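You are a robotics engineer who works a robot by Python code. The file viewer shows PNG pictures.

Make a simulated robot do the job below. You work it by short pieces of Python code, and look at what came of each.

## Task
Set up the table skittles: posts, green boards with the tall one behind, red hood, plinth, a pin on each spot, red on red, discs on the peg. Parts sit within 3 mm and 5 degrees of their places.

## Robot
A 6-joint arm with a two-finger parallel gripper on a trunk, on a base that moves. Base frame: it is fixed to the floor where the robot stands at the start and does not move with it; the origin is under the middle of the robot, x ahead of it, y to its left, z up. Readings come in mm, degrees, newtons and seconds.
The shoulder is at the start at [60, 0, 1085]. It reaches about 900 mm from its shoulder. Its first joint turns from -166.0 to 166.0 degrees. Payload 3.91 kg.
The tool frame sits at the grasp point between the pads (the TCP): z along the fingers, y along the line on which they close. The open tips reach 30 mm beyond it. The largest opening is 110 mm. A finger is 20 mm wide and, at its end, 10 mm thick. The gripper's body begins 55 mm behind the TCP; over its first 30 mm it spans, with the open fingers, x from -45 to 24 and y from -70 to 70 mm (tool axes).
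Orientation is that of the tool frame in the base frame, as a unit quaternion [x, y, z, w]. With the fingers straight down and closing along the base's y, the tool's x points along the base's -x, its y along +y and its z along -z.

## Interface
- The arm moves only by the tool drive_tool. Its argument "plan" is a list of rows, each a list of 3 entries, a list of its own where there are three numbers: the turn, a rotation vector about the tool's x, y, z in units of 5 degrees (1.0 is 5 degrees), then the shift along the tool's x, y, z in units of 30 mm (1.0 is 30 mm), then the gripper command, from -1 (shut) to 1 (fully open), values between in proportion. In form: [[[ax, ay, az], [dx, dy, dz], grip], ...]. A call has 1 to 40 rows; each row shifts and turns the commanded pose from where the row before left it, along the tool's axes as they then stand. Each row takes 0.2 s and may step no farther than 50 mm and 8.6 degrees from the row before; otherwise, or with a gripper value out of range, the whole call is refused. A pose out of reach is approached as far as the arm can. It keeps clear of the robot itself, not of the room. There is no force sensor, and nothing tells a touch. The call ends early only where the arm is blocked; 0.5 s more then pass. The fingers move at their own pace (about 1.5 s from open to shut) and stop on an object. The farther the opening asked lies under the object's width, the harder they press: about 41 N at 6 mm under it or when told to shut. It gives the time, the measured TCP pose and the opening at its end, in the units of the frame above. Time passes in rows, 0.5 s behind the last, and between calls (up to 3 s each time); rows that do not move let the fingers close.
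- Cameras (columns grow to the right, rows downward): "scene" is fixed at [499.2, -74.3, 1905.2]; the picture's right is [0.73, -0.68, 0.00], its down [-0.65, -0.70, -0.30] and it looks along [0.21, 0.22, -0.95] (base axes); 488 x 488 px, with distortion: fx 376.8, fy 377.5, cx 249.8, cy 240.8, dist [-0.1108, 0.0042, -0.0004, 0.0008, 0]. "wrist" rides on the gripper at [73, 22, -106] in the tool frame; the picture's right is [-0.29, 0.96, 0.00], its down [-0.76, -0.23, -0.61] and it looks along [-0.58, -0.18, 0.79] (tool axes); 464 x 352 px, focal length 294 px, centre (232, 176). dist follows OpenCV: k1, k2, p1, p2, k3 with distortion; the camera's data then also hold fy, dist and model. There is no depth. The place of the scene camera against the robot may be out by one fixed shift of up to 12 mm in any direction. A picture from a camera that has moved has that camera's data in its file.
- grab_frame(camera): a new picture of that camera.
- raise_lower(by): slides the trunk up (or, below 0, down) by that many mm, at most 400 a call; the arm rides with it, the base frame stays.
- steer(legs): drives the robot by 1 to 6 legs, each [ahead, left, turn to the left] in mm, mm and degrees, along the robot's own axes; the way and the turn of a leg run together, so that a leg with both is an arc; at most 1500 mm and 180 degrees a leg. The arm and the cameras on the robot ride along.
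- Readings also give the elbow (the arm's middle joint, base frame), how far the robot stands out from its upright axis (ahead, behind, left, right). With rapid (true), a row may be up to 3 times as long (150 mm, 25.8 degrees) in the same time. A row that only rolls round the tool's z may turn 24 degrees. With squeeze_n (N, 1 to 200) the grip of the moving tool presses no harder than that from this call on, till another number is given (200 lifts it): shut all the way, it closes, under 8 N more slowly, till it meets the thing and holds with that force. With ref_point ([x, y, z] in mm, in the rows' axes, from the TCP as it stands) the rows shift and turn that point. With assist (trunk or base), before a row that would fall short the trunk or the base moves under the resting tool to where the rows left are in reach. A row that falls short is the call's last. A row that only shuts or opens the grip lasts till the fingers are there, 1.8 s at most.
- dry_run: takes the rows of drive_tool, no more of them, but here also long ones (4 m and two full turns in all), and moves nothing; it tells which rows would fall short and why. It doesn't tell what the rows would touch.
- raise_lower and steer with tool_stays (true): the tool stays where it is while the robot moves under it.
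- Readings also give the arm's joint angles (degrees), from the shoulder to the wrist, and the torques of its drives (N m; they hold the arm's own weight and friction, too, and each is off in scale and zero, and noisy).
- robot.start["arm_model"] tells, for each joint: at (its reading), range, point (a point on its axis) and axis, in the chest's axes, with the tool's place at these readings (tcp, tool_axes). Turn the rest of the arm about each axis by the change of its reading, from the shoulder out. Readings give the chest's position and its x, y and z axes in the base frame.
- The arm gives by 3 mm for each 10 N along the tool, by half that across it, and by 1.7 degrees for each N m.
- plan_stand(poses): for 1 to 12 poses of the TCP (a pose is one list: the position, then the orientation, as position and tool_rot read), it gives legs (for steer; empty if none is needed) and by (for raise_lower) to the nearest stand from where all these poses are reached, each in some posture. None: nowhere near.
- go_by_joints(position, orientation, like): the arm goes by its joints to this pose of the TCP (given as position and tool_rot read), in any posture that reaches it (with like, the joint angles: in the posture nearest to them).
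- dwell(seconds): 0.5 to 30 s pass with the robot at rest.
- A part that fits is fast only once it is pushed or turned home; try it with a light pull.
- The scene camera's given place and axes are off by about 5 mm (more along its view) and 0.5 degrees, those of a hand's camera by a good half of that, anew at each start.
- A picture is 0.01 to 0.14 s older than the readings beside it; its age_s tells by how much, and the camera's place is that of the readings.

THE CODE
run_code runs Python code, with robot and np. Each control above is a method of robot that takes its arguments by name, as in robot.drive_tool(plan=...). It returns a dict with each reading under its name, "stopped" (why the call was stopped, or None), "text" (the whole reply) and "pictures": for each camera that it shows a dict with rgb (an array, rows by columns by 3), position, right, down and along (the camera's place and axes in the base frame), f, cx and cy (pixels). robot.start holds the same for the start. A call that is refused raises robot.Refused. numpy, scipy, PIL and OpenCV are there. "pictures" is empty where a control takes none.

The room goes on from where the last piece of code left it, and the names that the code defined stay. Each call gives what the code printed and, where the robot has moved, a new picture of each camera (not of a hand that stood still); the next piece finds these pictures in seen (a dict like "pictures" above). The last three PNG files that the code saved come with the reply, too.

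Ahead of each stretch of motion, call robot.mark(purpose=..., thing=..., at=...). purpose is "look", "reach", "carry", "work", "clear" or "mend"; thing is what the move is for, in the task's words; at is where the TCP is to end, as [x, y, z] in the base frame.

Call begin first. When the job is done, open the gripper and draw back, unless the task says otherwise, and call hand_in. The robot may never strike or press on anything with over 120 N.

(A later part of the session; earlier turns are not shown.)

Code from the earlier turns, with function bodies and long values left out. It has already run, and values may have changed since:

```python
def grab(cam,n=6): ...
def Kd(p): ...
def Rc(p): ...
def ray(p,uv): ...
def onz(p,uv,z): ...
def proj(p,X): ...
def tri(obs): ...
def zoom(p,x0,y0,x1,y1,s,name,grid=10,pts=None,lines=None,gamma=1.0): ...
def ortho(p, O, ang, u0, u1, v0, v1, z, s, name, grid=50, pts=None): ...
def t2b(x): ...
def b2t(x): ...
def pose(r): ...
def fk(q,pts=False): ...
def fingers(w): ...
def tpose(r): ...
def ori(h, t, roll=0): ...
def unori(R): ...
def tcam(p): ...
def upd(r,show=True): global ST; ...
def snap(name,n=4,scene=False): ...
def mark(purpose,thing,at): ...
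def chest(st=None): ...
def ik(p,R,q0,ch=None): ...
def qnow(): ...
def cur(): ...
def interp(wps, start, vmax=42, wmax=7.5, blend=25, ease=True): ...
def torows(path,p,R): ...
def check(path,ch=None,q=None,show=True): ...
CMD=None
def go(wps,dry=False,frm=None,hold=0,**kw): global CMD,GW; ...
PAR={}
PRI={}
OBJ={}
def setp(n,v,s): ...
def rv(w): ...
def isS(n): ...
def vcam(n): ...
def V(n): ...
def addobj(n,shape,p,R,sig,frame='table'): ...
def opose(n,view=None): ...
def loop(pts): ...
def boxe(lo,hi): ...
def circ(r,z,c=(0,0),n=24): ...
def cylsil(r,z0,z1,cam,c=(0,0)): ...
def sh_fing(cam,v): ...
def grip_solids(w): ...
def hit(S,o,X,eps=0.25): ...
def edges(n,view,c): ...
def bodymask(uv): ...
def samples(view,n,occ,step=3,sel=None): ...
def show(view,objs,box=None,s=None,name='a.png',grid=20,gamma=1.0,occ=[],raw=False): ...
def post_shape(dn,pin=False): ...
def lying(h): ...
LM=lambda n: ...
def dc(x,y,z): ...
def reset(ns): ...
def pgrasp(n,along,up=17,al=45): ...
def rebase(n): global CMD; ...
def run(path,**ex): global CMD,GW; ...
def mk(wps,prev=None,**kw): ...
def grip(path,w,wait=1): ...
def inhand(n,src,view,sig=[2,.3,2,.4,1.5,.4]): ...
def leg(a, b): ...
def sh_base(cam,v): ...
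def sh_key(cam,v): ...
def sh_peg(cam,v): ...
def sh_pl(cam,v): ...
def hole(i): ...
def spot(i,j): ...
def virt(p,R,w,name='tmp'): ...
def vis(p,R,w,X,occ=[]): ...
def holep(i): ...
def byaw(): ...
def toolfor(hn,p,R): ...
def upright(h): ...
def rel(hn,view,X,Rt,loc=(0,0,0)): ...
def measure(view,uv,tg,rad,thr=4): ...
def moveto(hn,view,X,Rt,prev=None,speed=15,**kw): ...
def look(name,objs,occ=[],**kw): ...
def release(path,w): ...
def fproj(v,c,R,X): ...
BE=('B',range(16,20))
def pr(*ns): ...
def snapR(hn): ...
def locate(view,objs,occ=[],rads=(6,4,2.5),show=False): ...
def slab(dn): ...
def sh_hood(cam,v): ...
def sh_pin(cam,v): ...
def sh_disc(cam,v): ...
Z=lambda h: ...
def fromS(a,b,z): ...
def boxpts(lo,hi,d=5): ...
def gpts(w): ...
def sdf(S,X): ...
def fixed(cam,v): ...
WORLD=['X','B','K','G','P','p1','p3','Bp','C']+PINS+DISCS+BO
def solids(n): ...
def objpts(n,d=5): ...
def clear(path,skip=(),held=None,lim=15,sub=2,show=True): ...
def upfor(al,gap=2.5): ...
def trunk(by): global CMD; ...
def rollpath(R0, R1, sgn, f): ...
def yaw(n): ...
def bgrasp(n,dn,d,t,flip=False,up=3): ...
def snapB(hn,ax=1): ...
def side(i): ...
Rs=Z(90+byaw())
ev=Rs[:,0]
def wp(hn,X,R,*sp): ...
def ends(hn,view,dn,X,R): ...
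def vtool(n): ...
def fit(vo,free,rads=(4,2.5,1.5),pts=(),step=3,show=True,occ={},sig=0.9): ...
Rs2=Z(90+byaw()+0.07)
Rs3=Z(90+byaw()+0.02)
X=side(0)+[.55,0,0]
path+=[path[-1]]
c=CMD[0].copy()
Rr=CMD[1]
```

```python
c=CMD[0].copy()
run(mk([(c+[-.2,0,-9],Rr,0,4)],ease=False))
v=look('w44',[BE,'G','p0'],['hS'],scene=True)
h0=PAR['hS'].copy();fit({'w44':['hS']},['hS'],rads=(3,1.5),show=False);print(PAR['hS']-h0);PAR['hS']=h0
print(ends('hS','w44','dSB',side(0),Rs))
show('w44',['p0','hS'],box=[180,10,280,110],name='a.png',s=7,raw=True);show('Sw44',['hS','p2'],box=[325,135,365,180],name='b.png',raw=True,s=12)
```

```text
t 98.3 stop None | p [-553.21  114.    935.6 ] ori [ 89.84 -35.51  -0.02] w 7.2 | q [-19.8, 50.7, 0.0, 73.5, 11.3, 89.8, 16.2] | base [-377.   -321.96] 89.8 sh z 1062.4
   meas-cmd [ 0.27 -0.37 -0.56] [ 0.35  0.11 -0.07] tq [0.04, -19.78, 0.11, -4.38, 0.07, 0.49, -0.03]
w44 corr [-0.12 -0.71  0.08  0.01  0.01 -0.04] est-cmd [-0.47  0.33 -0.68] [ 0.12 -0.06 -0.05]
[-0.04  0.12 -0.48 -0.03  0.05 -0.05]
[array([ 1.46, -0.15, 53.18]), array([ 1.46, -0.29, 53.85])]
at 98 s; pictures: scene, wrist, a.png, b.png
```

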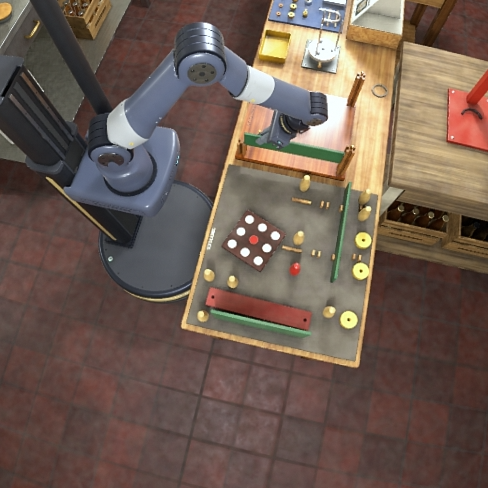

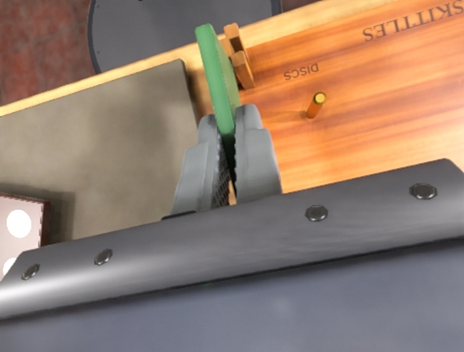

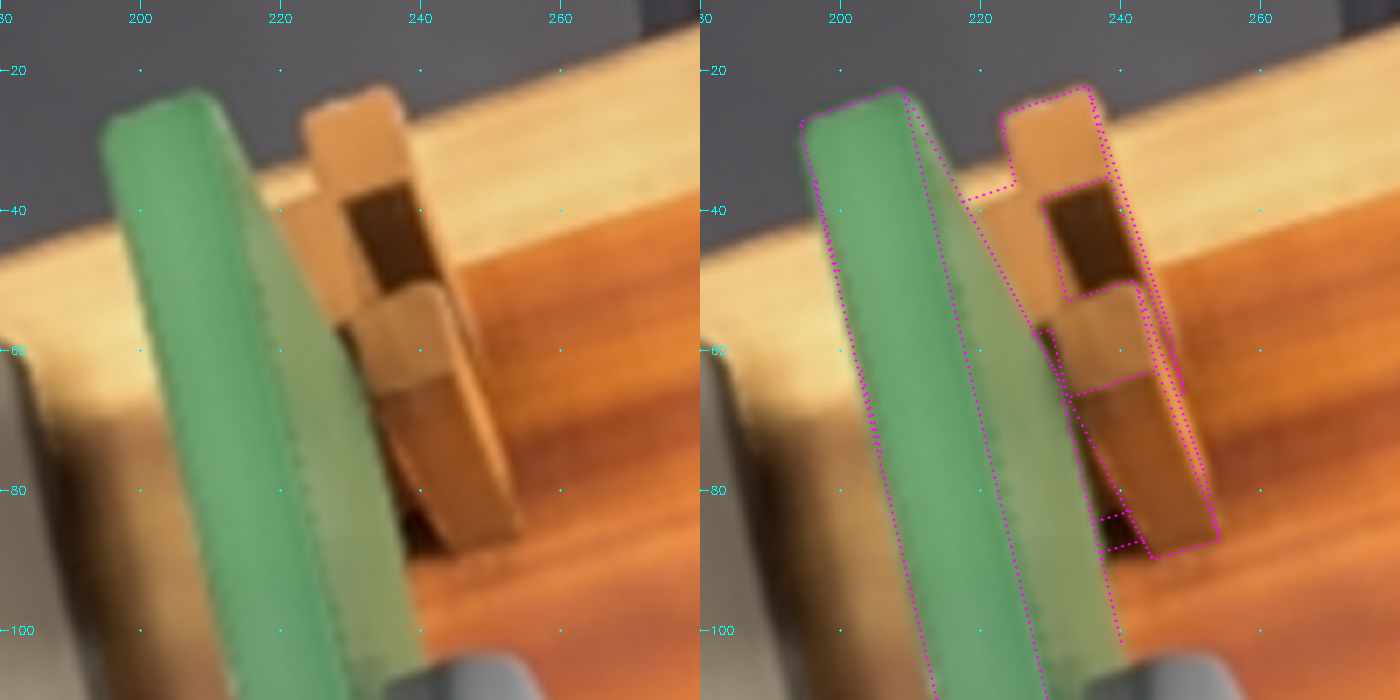

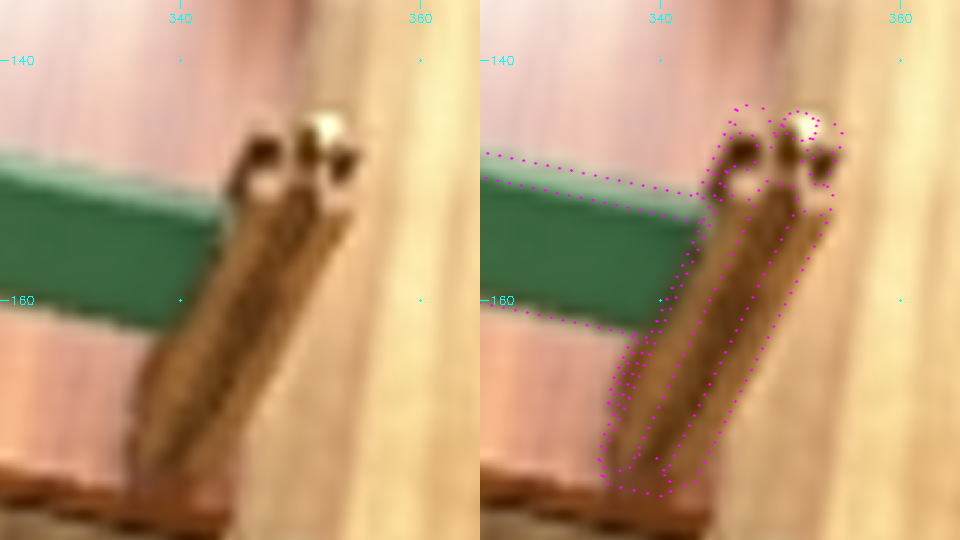

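```python
c=CMD[0].copy()
run(mk([(c+[.1,-1.1,-12],Rr,0,10),(c+[.1,-1.2,-46],Rr,0,14),(c+[.1,-1.2,-54.3],Rr,0,5)],ease=False))
v=look('w45',[BE,'G','p0'],['hS'],scene=True)
h0=PAR['hS'].copy();fit({'w45':['hS']},['hS'],rads=(3,1.5),show=False);print(PAR['hS']-h0)
e=ends('hS','w45','dSB',side(0),Rs);print(e)
assert max(abs(e[0][2]),abs(e[1][2]))<2
addobj('sR',slab('dSB'),side(0),Rs,[1,1,.5,.5,.2,.2]);WORLD.append('sR')
g,Rg=bgrasp('sb2','dSB',63,-36)
p0=CMD[0]
mark('clear','green board',p0+[0,0,60])
path=mk([(p0+[0,5,55],Rr,32)],[(p0,Rr,30)]);n1=len(path)
path=mk([([-480,240,985],ori(50,-33),32),([-437,370,960],ori(5,-36),32),(g+[0,0,50],Rg,32)],path);check(path);clear(path)
run(path[:n1]);look('w46',[BE,'G','p0'],['sR'])
mark('reach','green board',g)
run(path[n1:])
v=look('w47',['n0',BE,'n6','n7','sb2'],['p2','sR'],scene=True)
fit({'w47':['sb2','n0','n6','n7','p2',BE,'sR'],'Sw47':['p2','sR','p0'],'w46':['p0','sR',BE,'G']},['v_w47','p2','sR','p0'],rads=(3,2,1.5))
show('w47',['sb2','n0','n6','n7','p2','B','sR'],box=[0,0,464,260],name='a.png',s=3)
```

```text
t 99.8 stop None | p [-554.53  112.97  882.9 ] ori [ 89.69 -35.91  -0.13] w 7.2 | q [-19.8, 56.3, 0.0, 74.0, 11.5, 84.1, 15.0] | base [-377.   -321.96] 89.8 sh z 1062.6
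   meas-cmd [-1.15 -0.2   1.04] [-0.05  0.02 -0.16] tq [0.04, -18.4, -0.32, -3.68, -0.43, -1.27, 0.06]
w45 corr [ 0.07  1.19  1.03 -0.02  0.02  0.02] est-cmd [-0.45 -0.01  1.42] [-0.11  0.1  -0.01]
[-0.31  0.21 -0.37  0.02 -0.01 -0.11]
[array([ 0.15, -0.2 ,  1.33]), array([0.15, 0.39, 0.8 ])]
rows 17 ik err 0.00 margin [144.  45.  30. 128.  20.  95.] max step [3. 4. 3. 3. 3. 6.] end [ 5. 73. 32. 36. 81. 77.]
clear: [(('fing', 'sR'), (10.7, 0))]
t 101.5 stop None | p [-553.89  118.11  936.3 ] ori [ 89.72 -35.83  -0.23] w 32.5 | q [-19.6, 51.1, 0.0, 72.6, 11.2, 90.6, 16.3] | base [-377.   -321.96] 89.8 sh z 1062.4
   meas-cmd [-0.52 -0.05 -0.56] [ 0.03 -0.06 -0.07] tq [-0.07, -18.85, -0.02, -4.01, 0.14, 0.51, -0.04]
w46 corr [ 0.01  0.49  0.74  0.02 -0.   -0.02] est-cmd [ 0.32  0.28 -0.61] [-0.08 -0.06 -0.17]
t 104.9 stop None | p [-436.76  392.17  919.  ] ori [ -0.18 -36.09   0.08] w 32.5 | q [5.2, 72.1, 0.0, 32.8, 36.4, 80.9, 76.9] | base [-377.   -321.96] 89.8 sh z 1062.9
   meas-cmd [ 1.   -1.54 -1.37] [ 0.06  0.09 -0.2 ] tq [-0.28, -25.55, -0.05, -5.61, 0.59, -0.12, -0.05]
w47 corr [ 1.46 -0.17 -0.16 -0.04 -0.04 -0.03] est-cmd [ 2.27 -1.61  0.2 ] [ 0.01  0.06 -0.27]
res {'w47': (614, 0.24), 'Sw47': (269, 0.36), 'w46': (407, 0.28)}
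  v_w47 [ 1.46 -0.17 -0.29 -0.05 -0.01 -0.03] +- [0.1  0.09 0.2  0.06 0.06 0.04] 
  p2 [ 0.1   0.47  0.11 -0.04 -0.01  1.11] +- [0.32 0.19 0.29 0.17 0.27 0.56] -> p [-552.87  364.36  821.94]
  sR [ 0.25  0.03  0.52 -0.21 -0.07  0.05] +- [0.17 0.33 0.31 0.2  0.11 0.08] -> p [-553.4   204.28  822.34]
  p0 [ 0.62 -0.12 -0.01  0.04 -0.36  0.07] +- [0.19 0.3  0.28 0.29 0.23 0.38] -> p [-553.7    44.5   821.79]
at 105 s; pictures: scene, wrist, a.png
```

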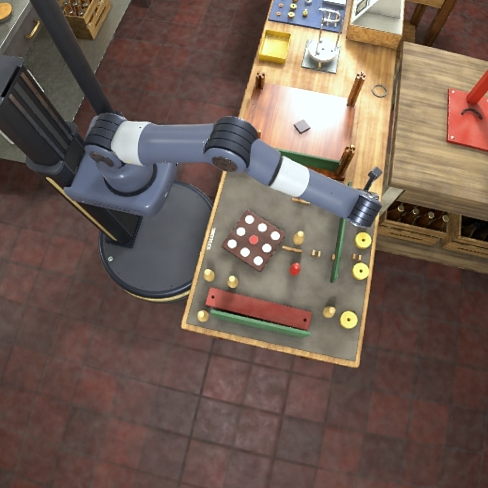

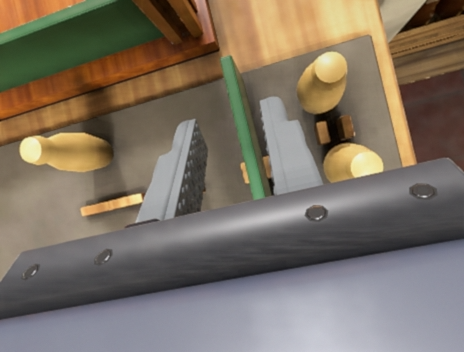

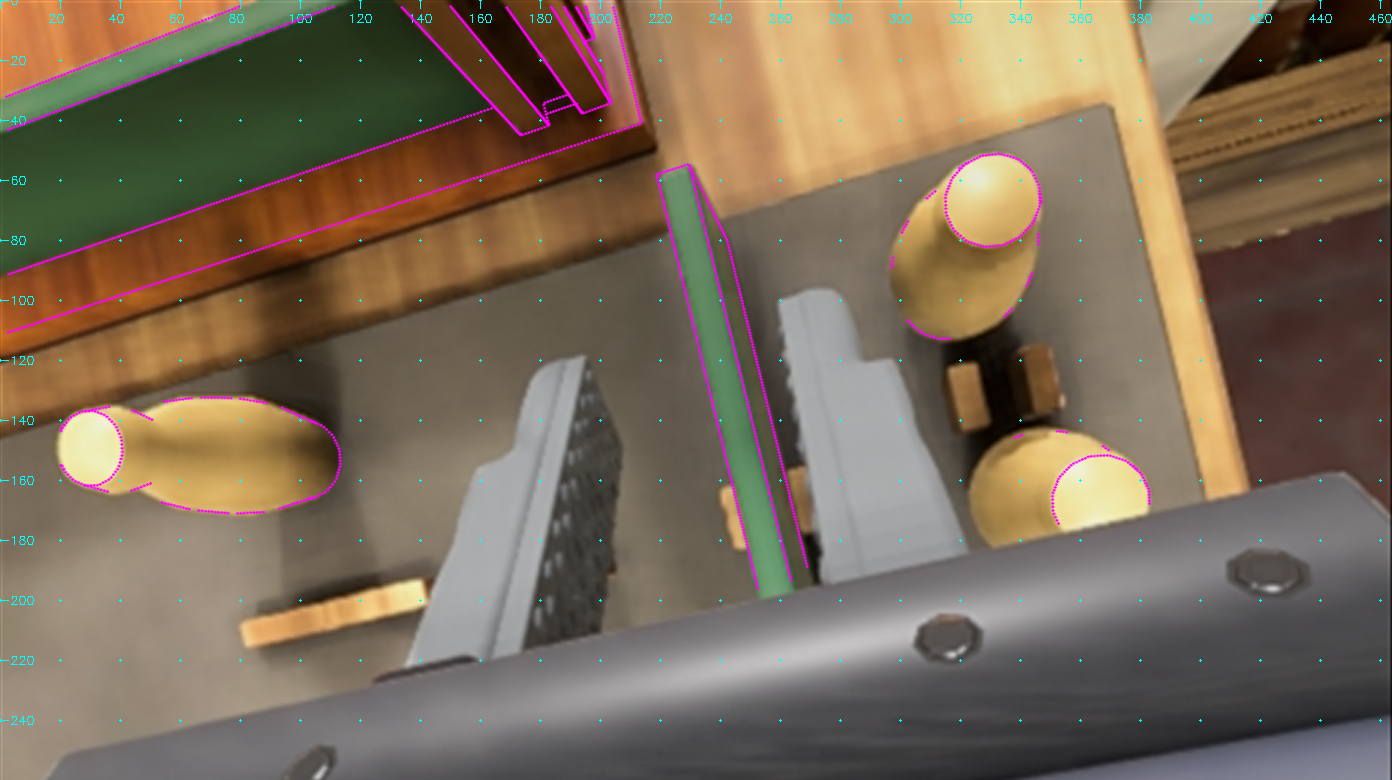

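```python
rebase('w47')
g,Rg=bgrasp('sb2','dSB',63,-36)
path=grip(mk([(g+[0,0,25],Rg,28),(g,Rg,24,20)]),0);clear(path[:-1],['sb2'])
run(path)
v=look('w48',['n0','n6','n7',BE,'sR'])
inhand('hS2','sb2','w48',[1.,.8,1.,.3,.25,.3]);OBJ['hS2']['p'][1]=0;print(opose('hS2')[0]);snapB('hS2');OBJ['hS2']['R']=rv([.06,0,-.06])@OBJ['hS2']['R'];OBJ['hS2']['p'][1]=0
PRI['hS2'][1][:]=[1.,.4,1.,.12,.25,.12]
fit({'w48':['hS2']},['hS2'],rads=(4,2.5,1.5))
WORLD.remove('sb2')
rebase('w48')
a,Ra=opose('hS2','w48')
Rs=Z(90+byaw());ev=Rs[:,0]
tgt=side(1)+[0,0,65]
path=mk([wp('hS2',a+[0,0,30],Ra,25),wp('hS2',a+[0,0,95],Ra),wp('hS2',[-400,280,912],Z(25)),wp('hS2',[-560,190,914],Z(68)),wp('hS2',[-780,182,910],Z(88)),wp('hS2',tgt-ev*20+[0,0,6],Rs),wp('hS2',tgt-ev*17,Rs,8),wp('hS2',tgt-ev*10,Rs,4)]);check(path);clear(path,held='hS2',lim=20)
mark('carry','green board',toolfor('hS2',side(1),Rs)[0])
```

```text
rebase [ 2.26 -1.61  0.07] [-0.    0.1  -0.27]
clear: []
t 106.6 stop None | p [-439.59  393.52  871.3 ] ori [ -0.28 -36.05  -0.22] w 7.1 | q [4.9, 76.9, 0.0, 31.9, 36.8, 77.8, 74.8] | base [-377.   -321.96] 89.8 sh z 1062.9
   meas-cmd [-1.83 -0.19  0.93] [-0.18  0.05 -0.12] tq [-0.17, -25.82, -0.16, -5.51, 0.6, -0.04, -0.07]
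w48 corr [ 0.12  0.27  0.68 -0.02  0.02 -0.12] est-cmd [-0.12  0.02  0.42] [-0.2   0.06 -0.17]
[-108.12    0.     -4.28]
res {'w48': (103, 0.22)}
  hS2 [ 0.12 -0.07 -0.6  -0.1   0.11 -0.06] +- [0.23 0.24 0.88 0.1  0.23 0.09] -> p [-107.99   -0.07   -4.88]
rebase [-0.12  0.02  0.42] [-0.2   0.06 -0.17]
rows 22 ik err 0.04 margin [121.  42.  28. 127.   9.  93.] max step [ 5.  6. 10.  2.  4.  7.] end [-43.  72.  30.  24. 106.  44.]
clear: [(('held', 'X'), (0.8, 0)), (('held', 'p3'), (5.0, 21)), (('held', 'p1'), (5.7, 21)), (('held', 'p2'), (16.0, 13))]
at 107 s; pictures: scene, wrist
```

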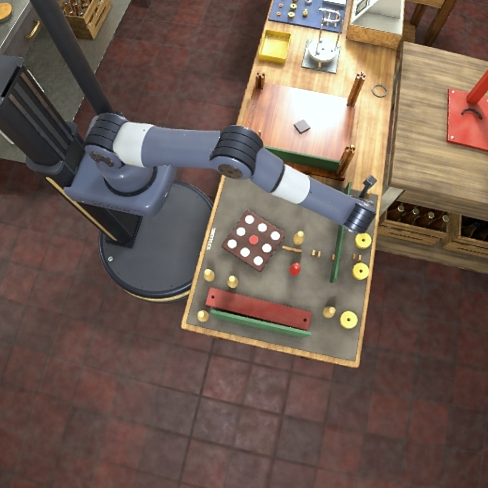

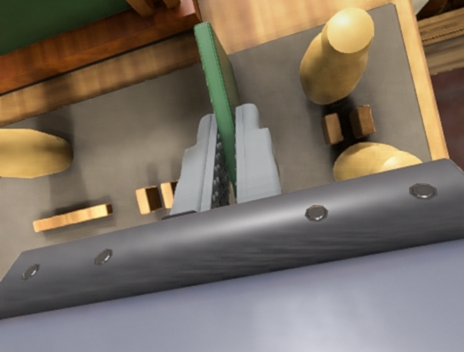

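```python
path=mk([wp('hS2',a+[0,0,30],Ra,25),wp('hS2',a+[0,0,95],Ra),wp('hS2',[-390,275,912],Z(25)),wp('hS2',[-550,175,914],Z(68)),wp('hS2',[-780,176,910],Z(88)),wp('hS2',tgt-ev*20+[0,0,6],Rs),wp('hS2',tgt-ev*17,Rs,8),wp('hS2',tgt-ev*10,Rs,4)]);check(path);clear(path,held='hS2',lim=25)
run(path)
v=look('w49',[BE,'G'],['hS2','p1'],scene=True)
PAR['p1'][:]=0
fit({'w49':[BE,'G','p1','hS2'],'w48':['hS2','n0','n6','n7',BE,'sR'],'w25':['p3',BE],'w28':['p3',BE,'G','K'],'Sw47':['p3','p1']},['v_w49','v_w48','p1','hS2','p3'],rads=(3,2,1.5),occ={'w28':['hC']})
print(ends('hS2','w49','dSB',side(1),Rs))
show('w49',['B','G','p1','hS2'],box=[0,0,464,260],name='a.png',s=3);show('Sw49',['hS2','p3','p1','B'],box=[245,55,380,125],name='b.png')
```

```text
rows 22 ik err 0.04 margin [121.  42.  28. 127.   9.  93.] max step [ 5.  6. 10.  2.  4.  7.] end [-43.  72.  30.  24. 106.  44.]
clear: [(('held', 'X'), (0.8, 0)), (('held', 'p3'), (5.0, 21)), (('held', 'p1'), (5.7, 21)), (('held', 'n0'), (22.3, 5.5))]
t 111.4 stop None | p [-825.12  103.92  944.1 ] ori [ 89.6  -35.78  -0.91] w 7.1 | q [-43.1, 71.6, 0.0, 29.7, 23.9, 105.5, 43.9] | base [-377.   -321.96] 89.8 sh z 1062.3
   meas-cmd [-0.35 -1.19 -2.26] [ 0.16 -0.5   0.23] tq [-0.15, -25.85, -0.12, -5.18, 0.42, 0.26, -0.03]
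w49 corr [ 0.18 -0.18 -0.18  0.03  0.07  0.05] est-cmd [-1.46 -0.33 -2.98] [ 0.17 -0.52  0.1 ]
res {'w49': (328, 0.23), 'w48': (329, 0.26), 'w25': (376, 0.21), 'w28': (430, 0.14), 'Sw47': (216, 0.47)}
  v_w49 [ 0.18 -0.12 -0.18  0.02  0.07  0.04] +- [0.19 0.24 0.39 0.07 0.07 0.05] 
  v_w48 [ 0.12  0.27  0.68 -0.02  0.02 -0.12] +- [0.07 0.09 0.19 0.07 0.06 0.04] 
  p1 [ 0.21 -0.72  0.41  0.45 -0.44  0.52] +- [0.3  0.41 0.72 0.42 0.33 0.64] -> p [-824.3    46.63  821.95]
  hS2 [ 0.13  0.04 -1.12 -0.11  0.2  -0.06] +- [0.2  0.22 0.82 0.08 0.23 0.09] -> p [-107.98    0.04   -5.4 ]
  p3 [ 0.23  1.9  -0.19 -0.28 -0.01 -0.99] +- [0.16 0.24 0.24 0.18 0.09 0.61] -> p [-823.37  366.93  821.74]
[array([-9.82,  0.96, 62.5 ]), array([-9.82,  1.4 , 62.9 ])]
at 111 s; pictures: scene, wrist, a.png, b.png
```

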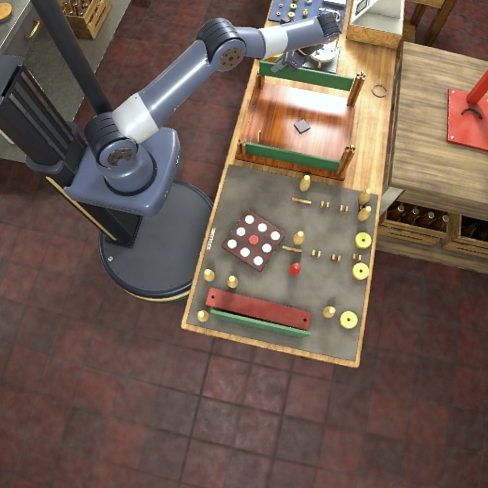

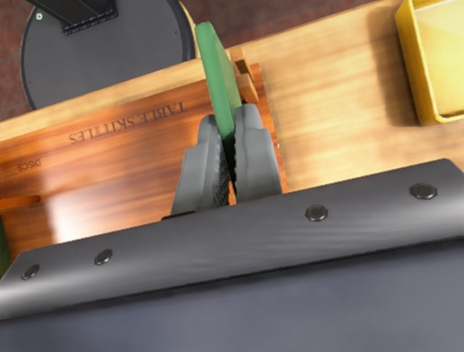

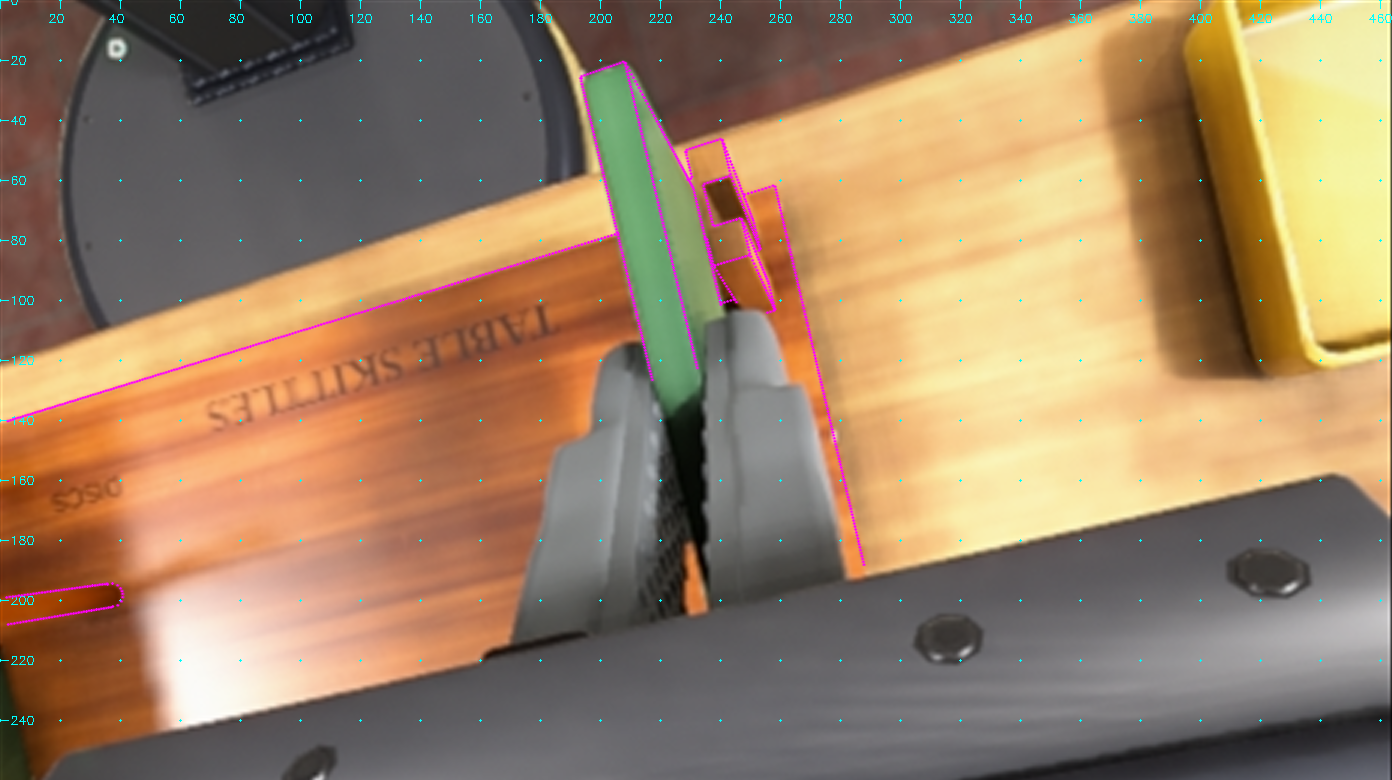

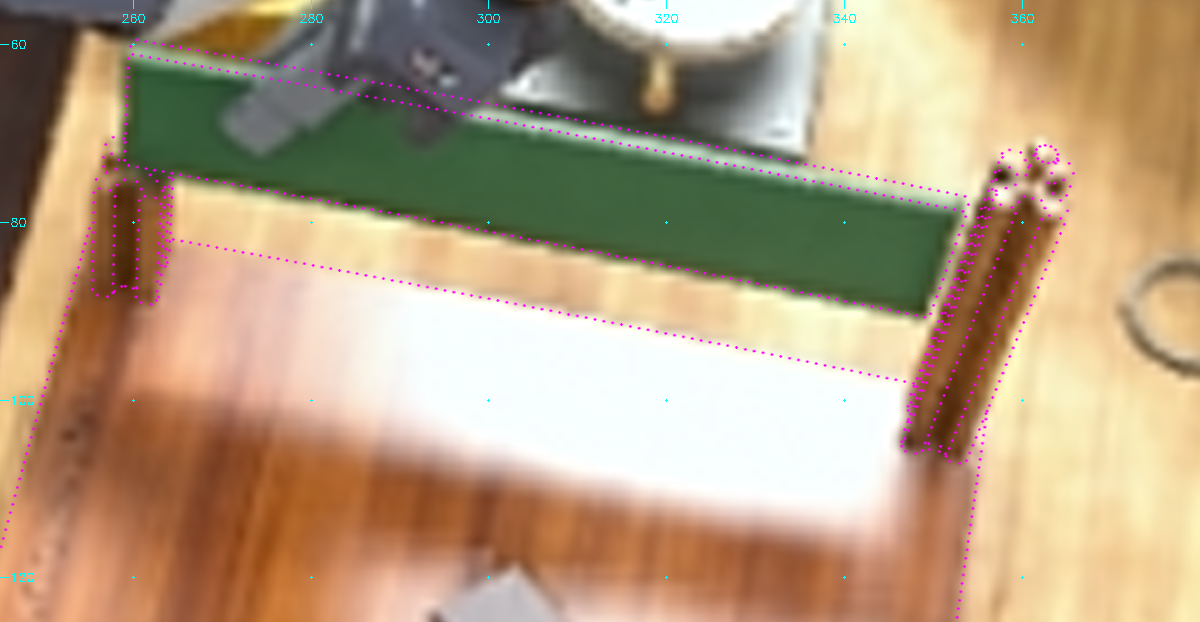

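```python
mark('work','green board',toolfor('hS2',side(1),Rs)[0])
rebase('w49');X=side(1)
run(mk([wp('hS2',X-ev*7.5+[0,0,63.5],Rs,2)],ease=False))
v=look('w50',[BE,'G','p1'],['hS2'],scene=True)
print(ends('hS2','w50','dSB',side(1),Rs))
a,Q=opose('hS2','w50');addobj('tmpb',slab('dSB'),a,Q,[3,0,0,0,0,1]);fit({'Sw50':[('tmpb',[0,2,4,6])]},['tmpb'],rads=(2,1.5),occ={'Sw50':['p3','p1']})
show('Sw50',['hS2','p3'],box=[335,62,375,112],name='a.png',raw=True,s=14)
```

```text
rebase [-1.46 -0.27 -2.98] [ 0.16 -0.52  0.09]
t 112.2 stop None | p [-824.27  107.1   943.6 ] ori [ 90.24 -35.62   0.05] w 7.1 | q [-42.7, 71.3, 0.0, 30.0, 24.2, 105.1, 43.1] | base [-377.   -321.96] 89.8 sh z 1062.3
   meas-cmd [ 0.38 -0.13 -0.7 ] [0.24 0.3  0.29] tq [-0.08, -25.12, 0.05, -5.69, 0.35, 0.39, 0.03]
w50 corr [-0.91 -0.07 -0.02 -0.01  0.   -0.05] est-cmd [ 0.21  0.11 -0.44] [-0.    0.38  0.14]
[array([-7.39,  0.03, 63.07]), array([-7.39,  0.8 , 63.04])]
res {'Sw50': (141, 0.22)}
  tmpb [1.61 0.   0.   0.   0.   0.14] +- [0.37 0.   0.   0.   0.   0.25] -> p [-823.1   198.01  884.96]
at 112 s; pictures: scene, wrist, a.png
```

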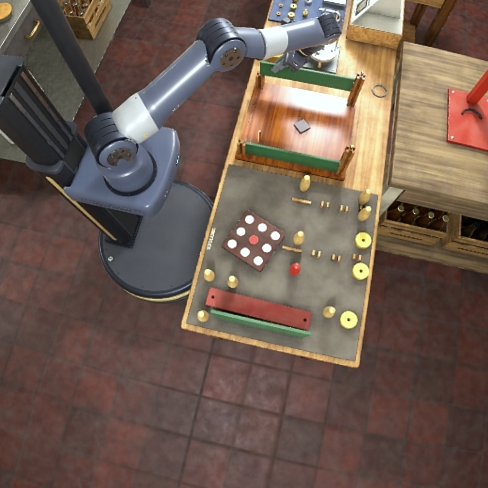

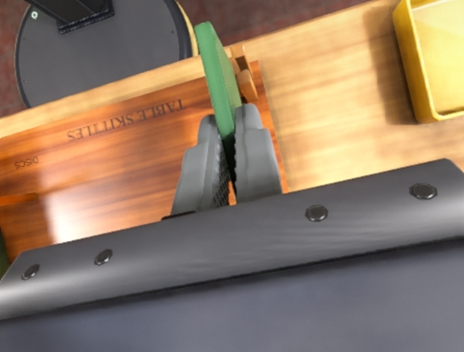

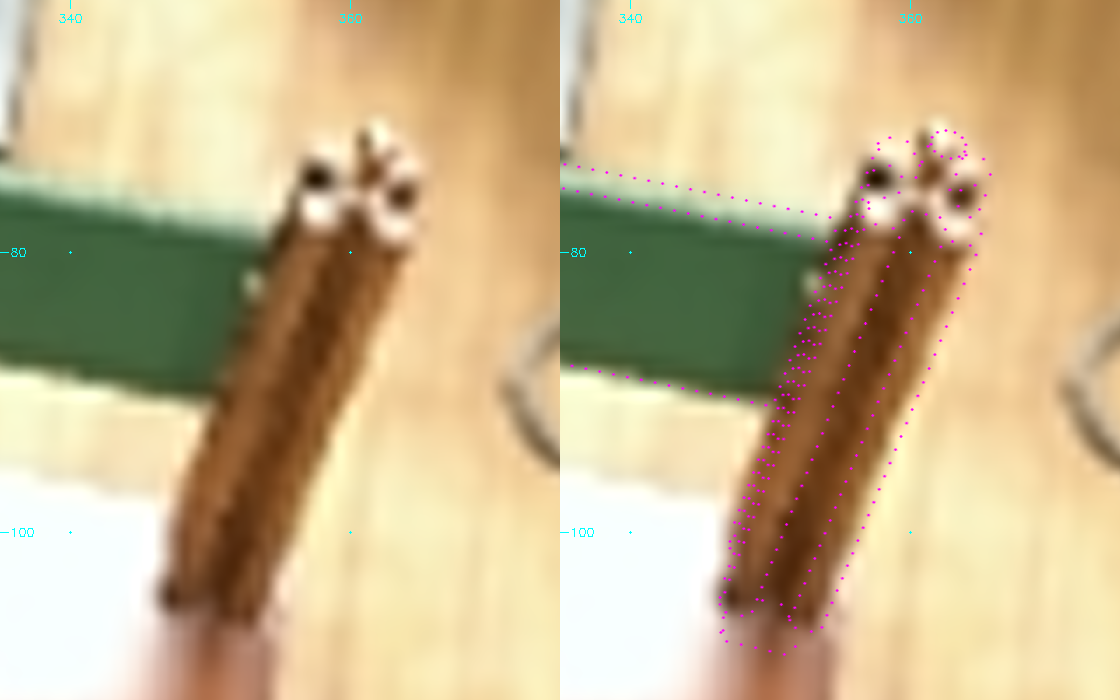

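```python
rebase('w50')
Rs2=Z(90+byaw())
run(mk([wp('hS2',X-ev*7.2+[0,0,63.3],Rs2,2),wp('hS2',X-ev*3.4+[0,0,63.3],Rs2,2)],ease=False))
v=look('w51',[BE,'G','p1'],['hS2'],scene=True)
print(ends('hS2','w51','dSB',side(1),Rs))
show('Sw51',['hS2','p3'],box=[335,62,375,112],name='a.png',raw=True,s=14)
```

```text
rebase [ 0.21  0.11 -0.44] [-0.    0.38  0.14]
t 113.0 stop None | p [-825.15  111.11  944.1 ] ori [ 89.7  -35.79  -0.61] w 7.1 | q [-42.6, 72.4, 0.0, 27.7, 24.0, 106.6, 43.8] | base [-377.   -321.96] 89.8 sh z 1062.3
   meas-cmd [-0.52 -0.22  0.  ] [ 0.07 -0.24  0.14] tq [0.08, -25.31, -0.18, -6.02, 0.5, 0.36, -0.01]
w51 corr [ 0.4   0.94  0.22  0.   -0.03 -0.02] est-cmd [-0.59 -0.2   0.04] [ 0.02 -0.26  0.2 ]
[array([-3.58,  0.11, 63.32]), array([-3.59,  1.19, 63.42])]
at 113 s; pictures: scene, wrist, a.png
```

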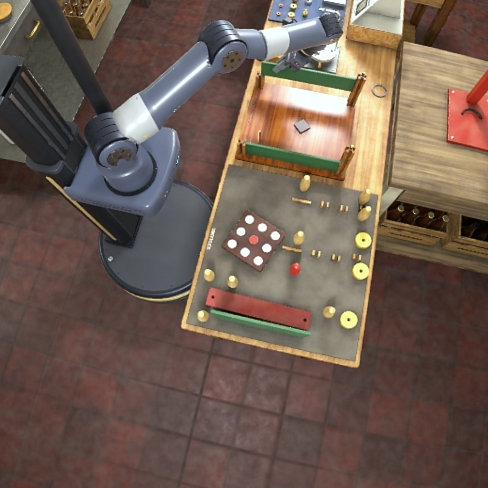

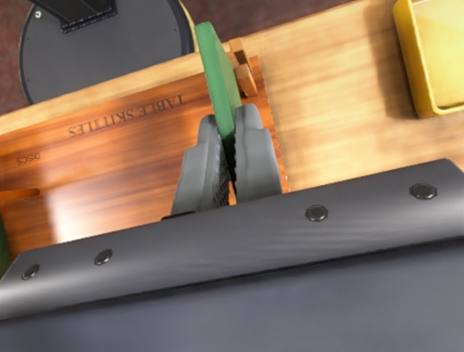

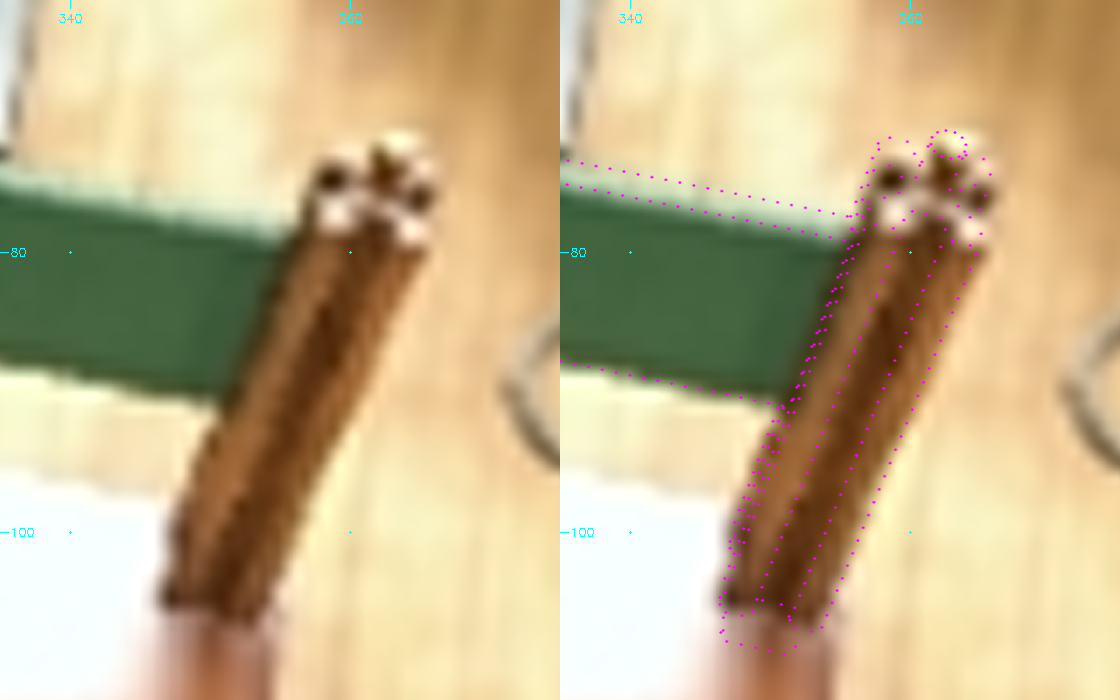

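```python
rebase('w51')
Rs2=Z(90+byaw()-.08)
path=mk([wp('hS2',X+[.2,0,0]-ev*3.6+[0,0,63.3],Rs2,2)],ease=False);run(path+[path[-1]])
v=look('w52',[BE,'G','p1'],['hS2'],scene=True)
print(ends('hS2','w52','dSB',side(1),Rs))
show('Sw52',['hS2','p3'],box=[335,62,375,112],name='a.png',raw=True,s=14)
```

```text
rebase [-0.59 -0.2   0.04] [ 0.02 -0.26  0.2 ]
t 113.5 stop None | p [-824.45  111.23  943.6 ] ori [ 89.57 -36.12  -0.02] w 7.1 | q [-42.4, 72.2, 0.0, 28.4, 24.5, 106.1, 43.7] | base [-377.   -321.96] 89.8 sh z 1062.3
   meas-cmd [ 0.11  0.11 -0.5 ] [-0.26  0.24 -0.26] tq [-0.02, -26.0, -0.16, -5.49, 0.47, 0.27, 0.01]
w52 corr [ 0.51  0.22 -0.2  -0.02 -0.04 -0.08] est-cmd [ 0.11  0.22 -0.08] [-0.3   0.31 -0.22]
[array([-3.69,  0.46, 63.55]), array([-3.7 , -1.15, 61.92])]
at 114 s; pictures: scene, wrist, a.png
```

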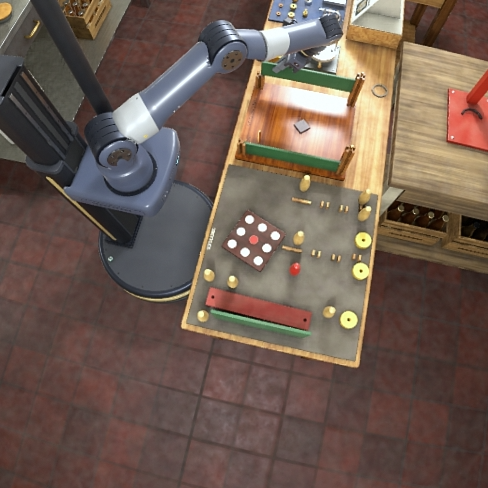

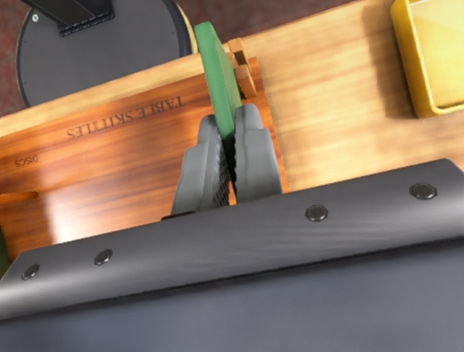

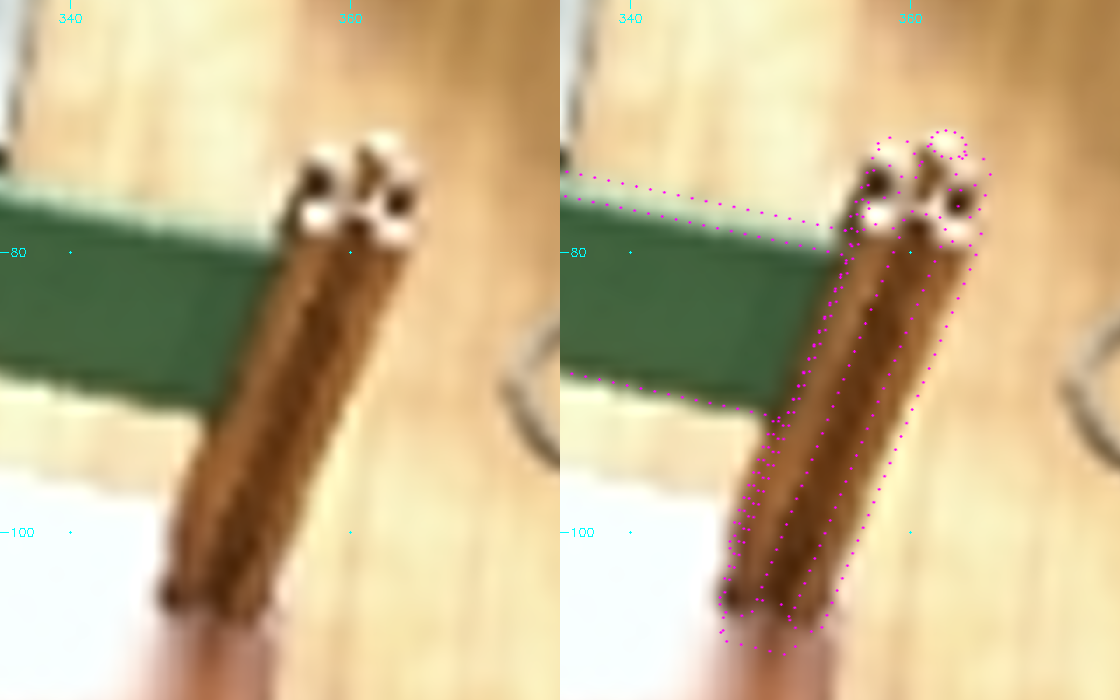

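```python
c=CMD[0].copy();Rr=CMD[1]
run(mk([(c+ev*4.4,Rr,0,3)],ease=False))
v=look('w53',[BE,'G','p1'],['hS2'],scene=True)
print(ends('hS2','w53','dSB',side(1),Rs),opose('p1')[0]-holep(1))
show('w53',['p1','hS2'],box=[200,25,280,105],name='a.png',s=8,raw=True);show('Sw53',['hS2','p3'],box=[335,62,375,112],name='b.png',raw=True,s=12)
```

```text
t 114.3 stop None | p [-822.96  114.46  943.  ] ori [ 89.57 -36.12  -0.02] w 7.1 | q [-42.1, 72.8, 0.0, 27.1, 24.5, 106.8, 43.7] | base [-377.   -321.96] 89.8 sh z 1062.3
   meas-cmd [ 1.58 -1.07 -1.1 ] [-0.26  0.24 -0.26] tq [0.04, -25.58, -0.33, -5.57, 0.31, 0.26, -0.02]
w53 corr [-0.13 -0.59 -0.29 -0.01 -0.   -0.03] est-cmd [ 0.42 -0.29 -0.23] [-0.31  0.23 -0.19]
[array([ 0.19,  0.03, 63.41]), array([ 0.19, -1.39, 61.75])] [0.65 0.87 0.06]
at 114 s; pictures: scene, wrist, a.png, b.png
```

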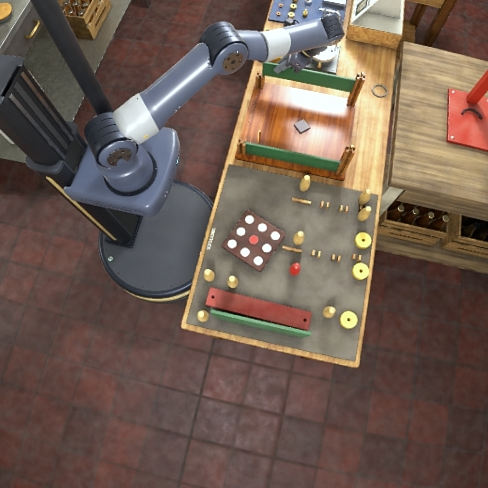

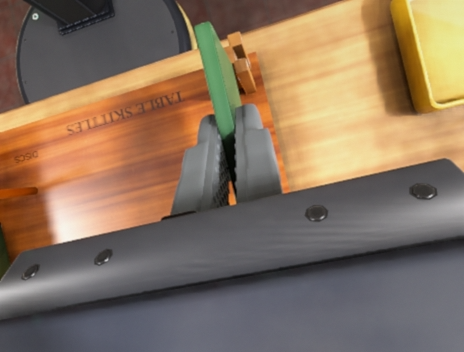

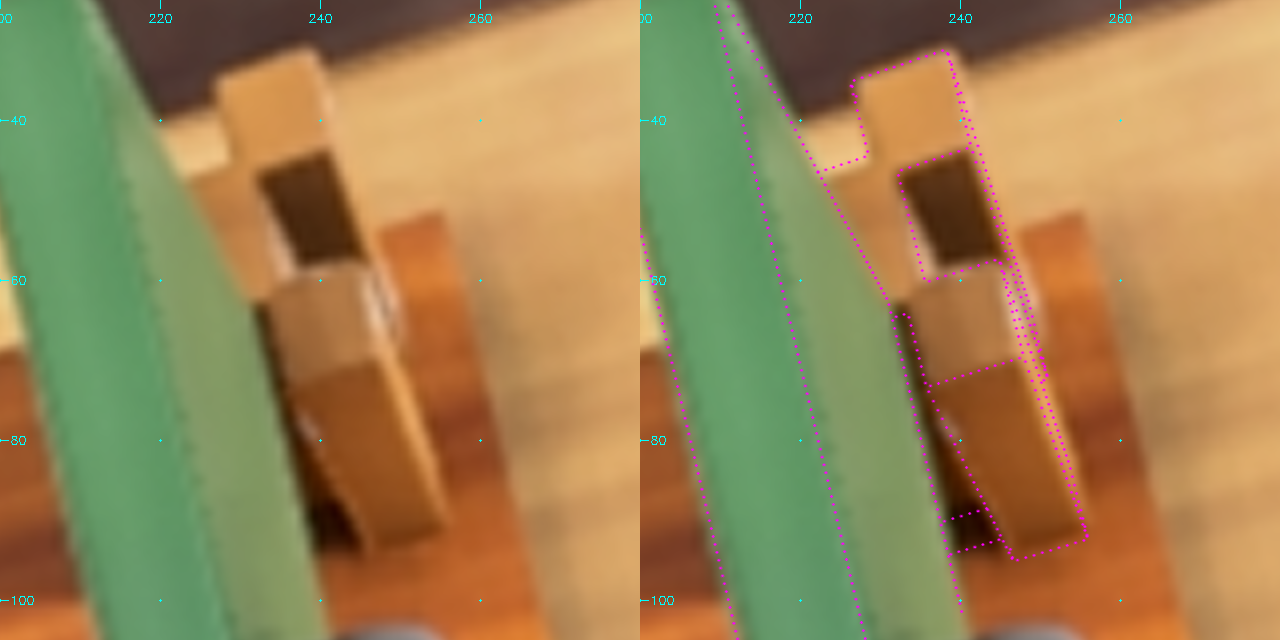

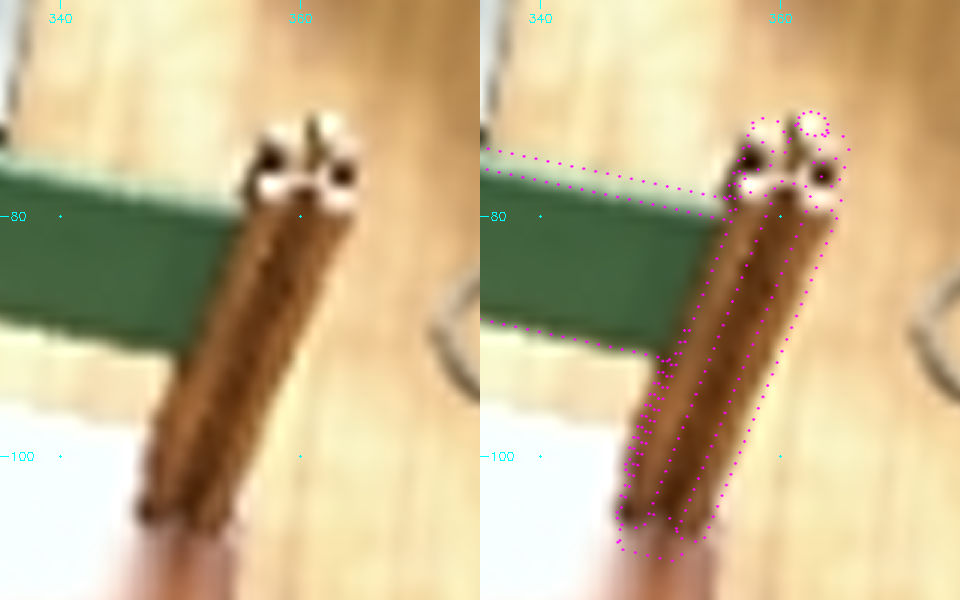

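```python
c=CMD[0].copy();Rr=CMD[1]
run(mk([(c+ev*.9+[0,0,-1.5],Rr,0,3),(c+ev*.9+[0,0,-10],Rr,0,4)],ease=False))
v=look('w54',[BE,'G','p1'],['hS2'],scene=True)
h0=PAR['hS2'].copy();fit({'w54':['hS2']},['hS2'],rads=(3,1.5),show=False);print(PAR['hS2']-h0);PAR['hS2']=h0
print(ends('hS2','w54','dSB',side(1),Rs))
show('w54',['p1','hS2'],box=[180,10,280,110],name='a.png',s=7,raw=True)
```

```text
t 115.4 stop None | p [-823.18  116.43  934.7 ] ori [ 89.57 -36.12  -0.02] w 7.1 | q [-42.1, 73.9, 0.0, 26.8, 24.3, 106.2, 43.4] | base [-377.   -321.96] 89.8 sh z 1062.3
   meas-cmd [1.36 0.   0.6 ] [-0.26  0.24 -0.26] tq [-0.44, -25.69, -0.11, -6.03, 0.49, 0.43, 0.03]
w54 corr [ 0.12 -0.21  1.19 -0.01  0.   -0.03] est-cmd [ 0.3   0.19 -0.25] [-0.25  0.23 -0.19]
[-0.15 -0.07  0.35  0.08 -0.1   0.05]
[array([ 1.63,  0.15, 53.33]), array([ 1.63, -1.3 , 51.98])]
at 115 s; pictures: scene, wrist, a.png
```

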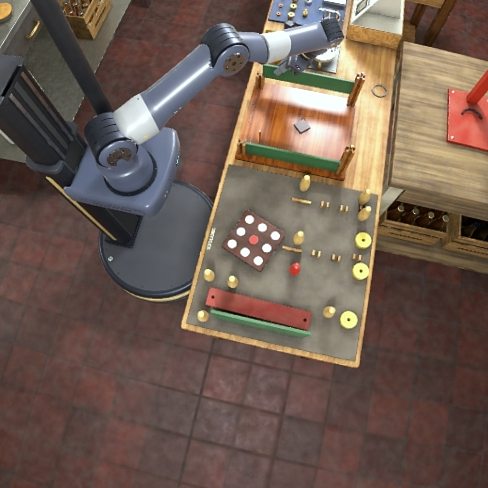

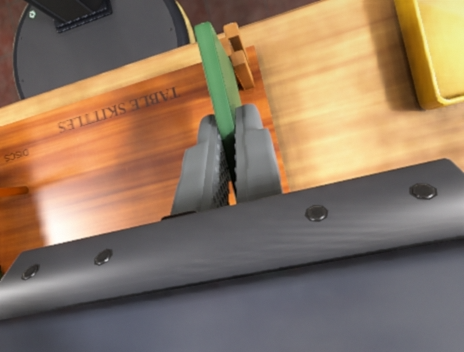

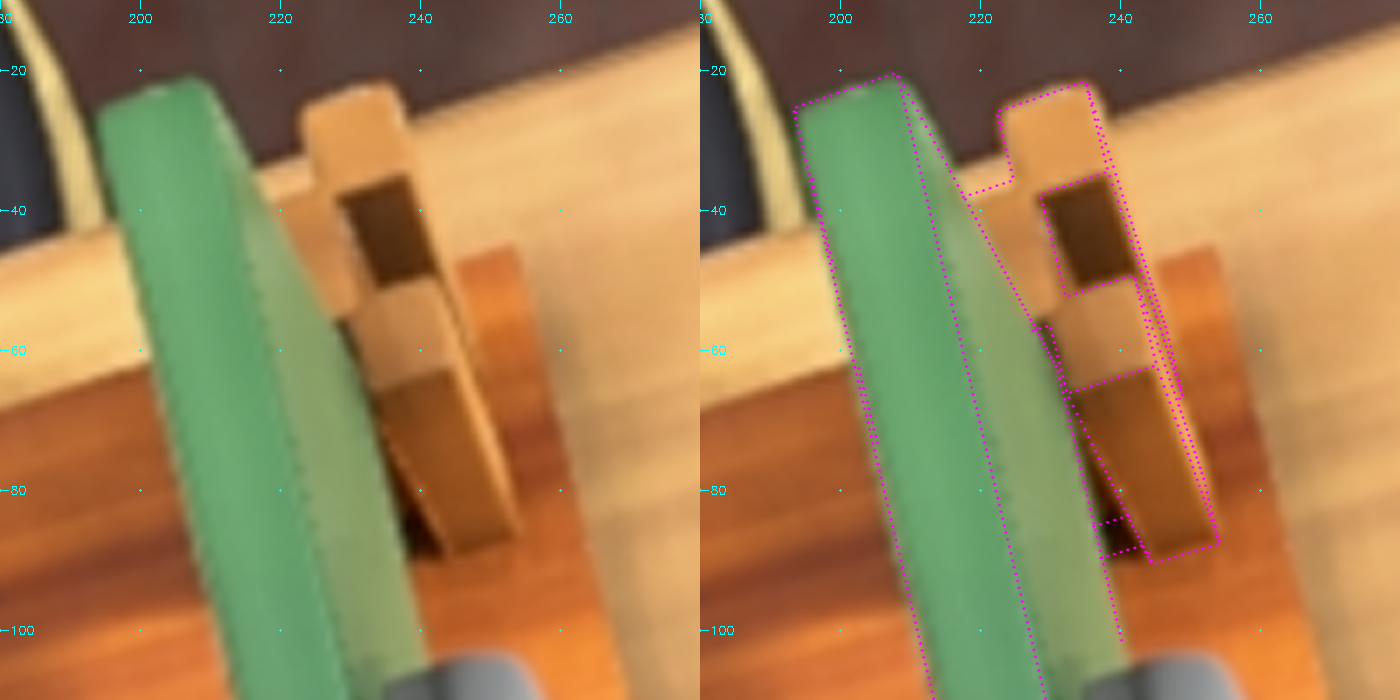

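```python
c=CMD[0].copy();R2=rv([.2,0,.15])@Rr
run(mk([(c+[-.2,-1.1,-12],R2,0,10),(c+[-.2,-1.2,-45],R2,0,14),(c+[-.2,-1.2,-53.6],R2,0,5)],ease=False))
v=look('w55',[BE,'G','p1'],['hS2'],scene=True)
h0=PAR['hS2'].copy();fit({'w55':['hS2']},['hS2'],rads=(3,1.5),show=False);print(PAR['hS2']-h0)
e=ends('hS2','w55','dSB',side(1),Rs);print(e)
assert max(abs(e[0][2]),abs(e[1][2]))<2
addobj('sL',slab('dSB'),side(1),Rs,[1,1,.5,.5,.2,.2]);WORLD.append('sL')
p0=CMD[0];Rr=CMD[1]
mark('clear','green board',p0+[60,0,130])
path=mk([(p0+[0,5,55],Rr,34),([-700,110,1010],ori(90,-33),36),([-480,110,1040],ori(90,-30),36)],[(p0,Rr,30)]);check(path);clear(path)
run(path)
v=look('w56',[BE,'G','P','sR','p0'],[],scene=True)
fit({'w56':['sL','p1',BE,'G','sR','p0'],'Sw56':['sL','p1','p3','p2','sR','p0']},['sL','p1','p3','p2'],rads=(2,1.5))
show('Sw56',['sL','p1','p3','p2','sR','p0'],name='a.png')
```

```text
t 116.7 stop None | p [-823.69  113.75  881.9 ] ori [ 89.93 -35.85   0.11] w 7.1 | q [-42.1, 77.7, 0.0, 27.8, 23.7, 101.5, 41.1] | base [-377.   -321.96] 89.8 sh z 1062.4
   meas-cmd [ 1.05 -1.48  1.4 ] [-0.19  0.34 -0.12] tq [-0.21, -22.35, -0.03, -4.02, 0.07, 0.07, 0.06]
w55 corr [ 0.27  0.12  0.01 -0.02  0.03  0.  ] est-cmd [0.85 0.41 1.1 ] [-0.26  0.37 -0.22]
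[-0.35 -0.09  0.56  0.11 -0.15  0.01]
[array([ 0.81, -0.41, -0.17]), array([ 0.81, -0.92,  0.26])]
rows 13 ik err 0.03 margin [122.  39.  24. 140.   9. 129.] max step [4. 7. 9. 2. 3. 4.] end [-12.  35.  78.   6.  96.  11.]
clear: [(('fing', 'sL'), (11.4, 0))]
t 120.3 stop None | p [-477.62  109.11 1039.6 ] ori [ 89.96 -30.24   0.49] w 35.3 | q [-12.0, 35.1, 0.0, 78.1, 6.5, 96.3, 10.9] | base [-377.   -321.96] 89.8 sh z 1062.7
   meas-cmd [ 2.38 -0.89 -0.4 ] [-0.24  0.42 -0.29] tq [-0.53, -15.65, 0.05, -5.25, -0.03, 0.45, 0.02]
w56 corr [ 1.44 -0.11  0.24  0.    0.03  0.09] est-cmd [ 1.73 -0.75 -0.7 ] [-0.29  0.52 -0.39]
res {'w56': (282, 0.24), 'Sw56': (579, 0.38)}
  sL [-0.19  0.    0.04 -0.1  -0.02 -0.02] +- [0.57 1.   0.47 0.35 0.2  0.19] -> p [-824.47  205.4   821.95]
  p1 [-0.31 -0.09  0.29  0.08 -0.3   0.06] +- [0.91 0.94 0.93 0.94 0.91 2.88] -> p [-824.82   47.26  821.83]
  p3 [-0.01  0.54  0.02 -0.04 -0.14  0.84] +- [0.63 0.48 0.3  0.28 0.36 1.24] -> p [-823.61  365.57  821.95]
  p2 [-0.05  0.44  0.02 -0.16 -0.13  0.51] +- [0.61 0.48 0.3  0.27 0.33 1.22] -> p [-553.02  364.33  821.86]
at 120 s; pictures: scene, wrist, a.png
```

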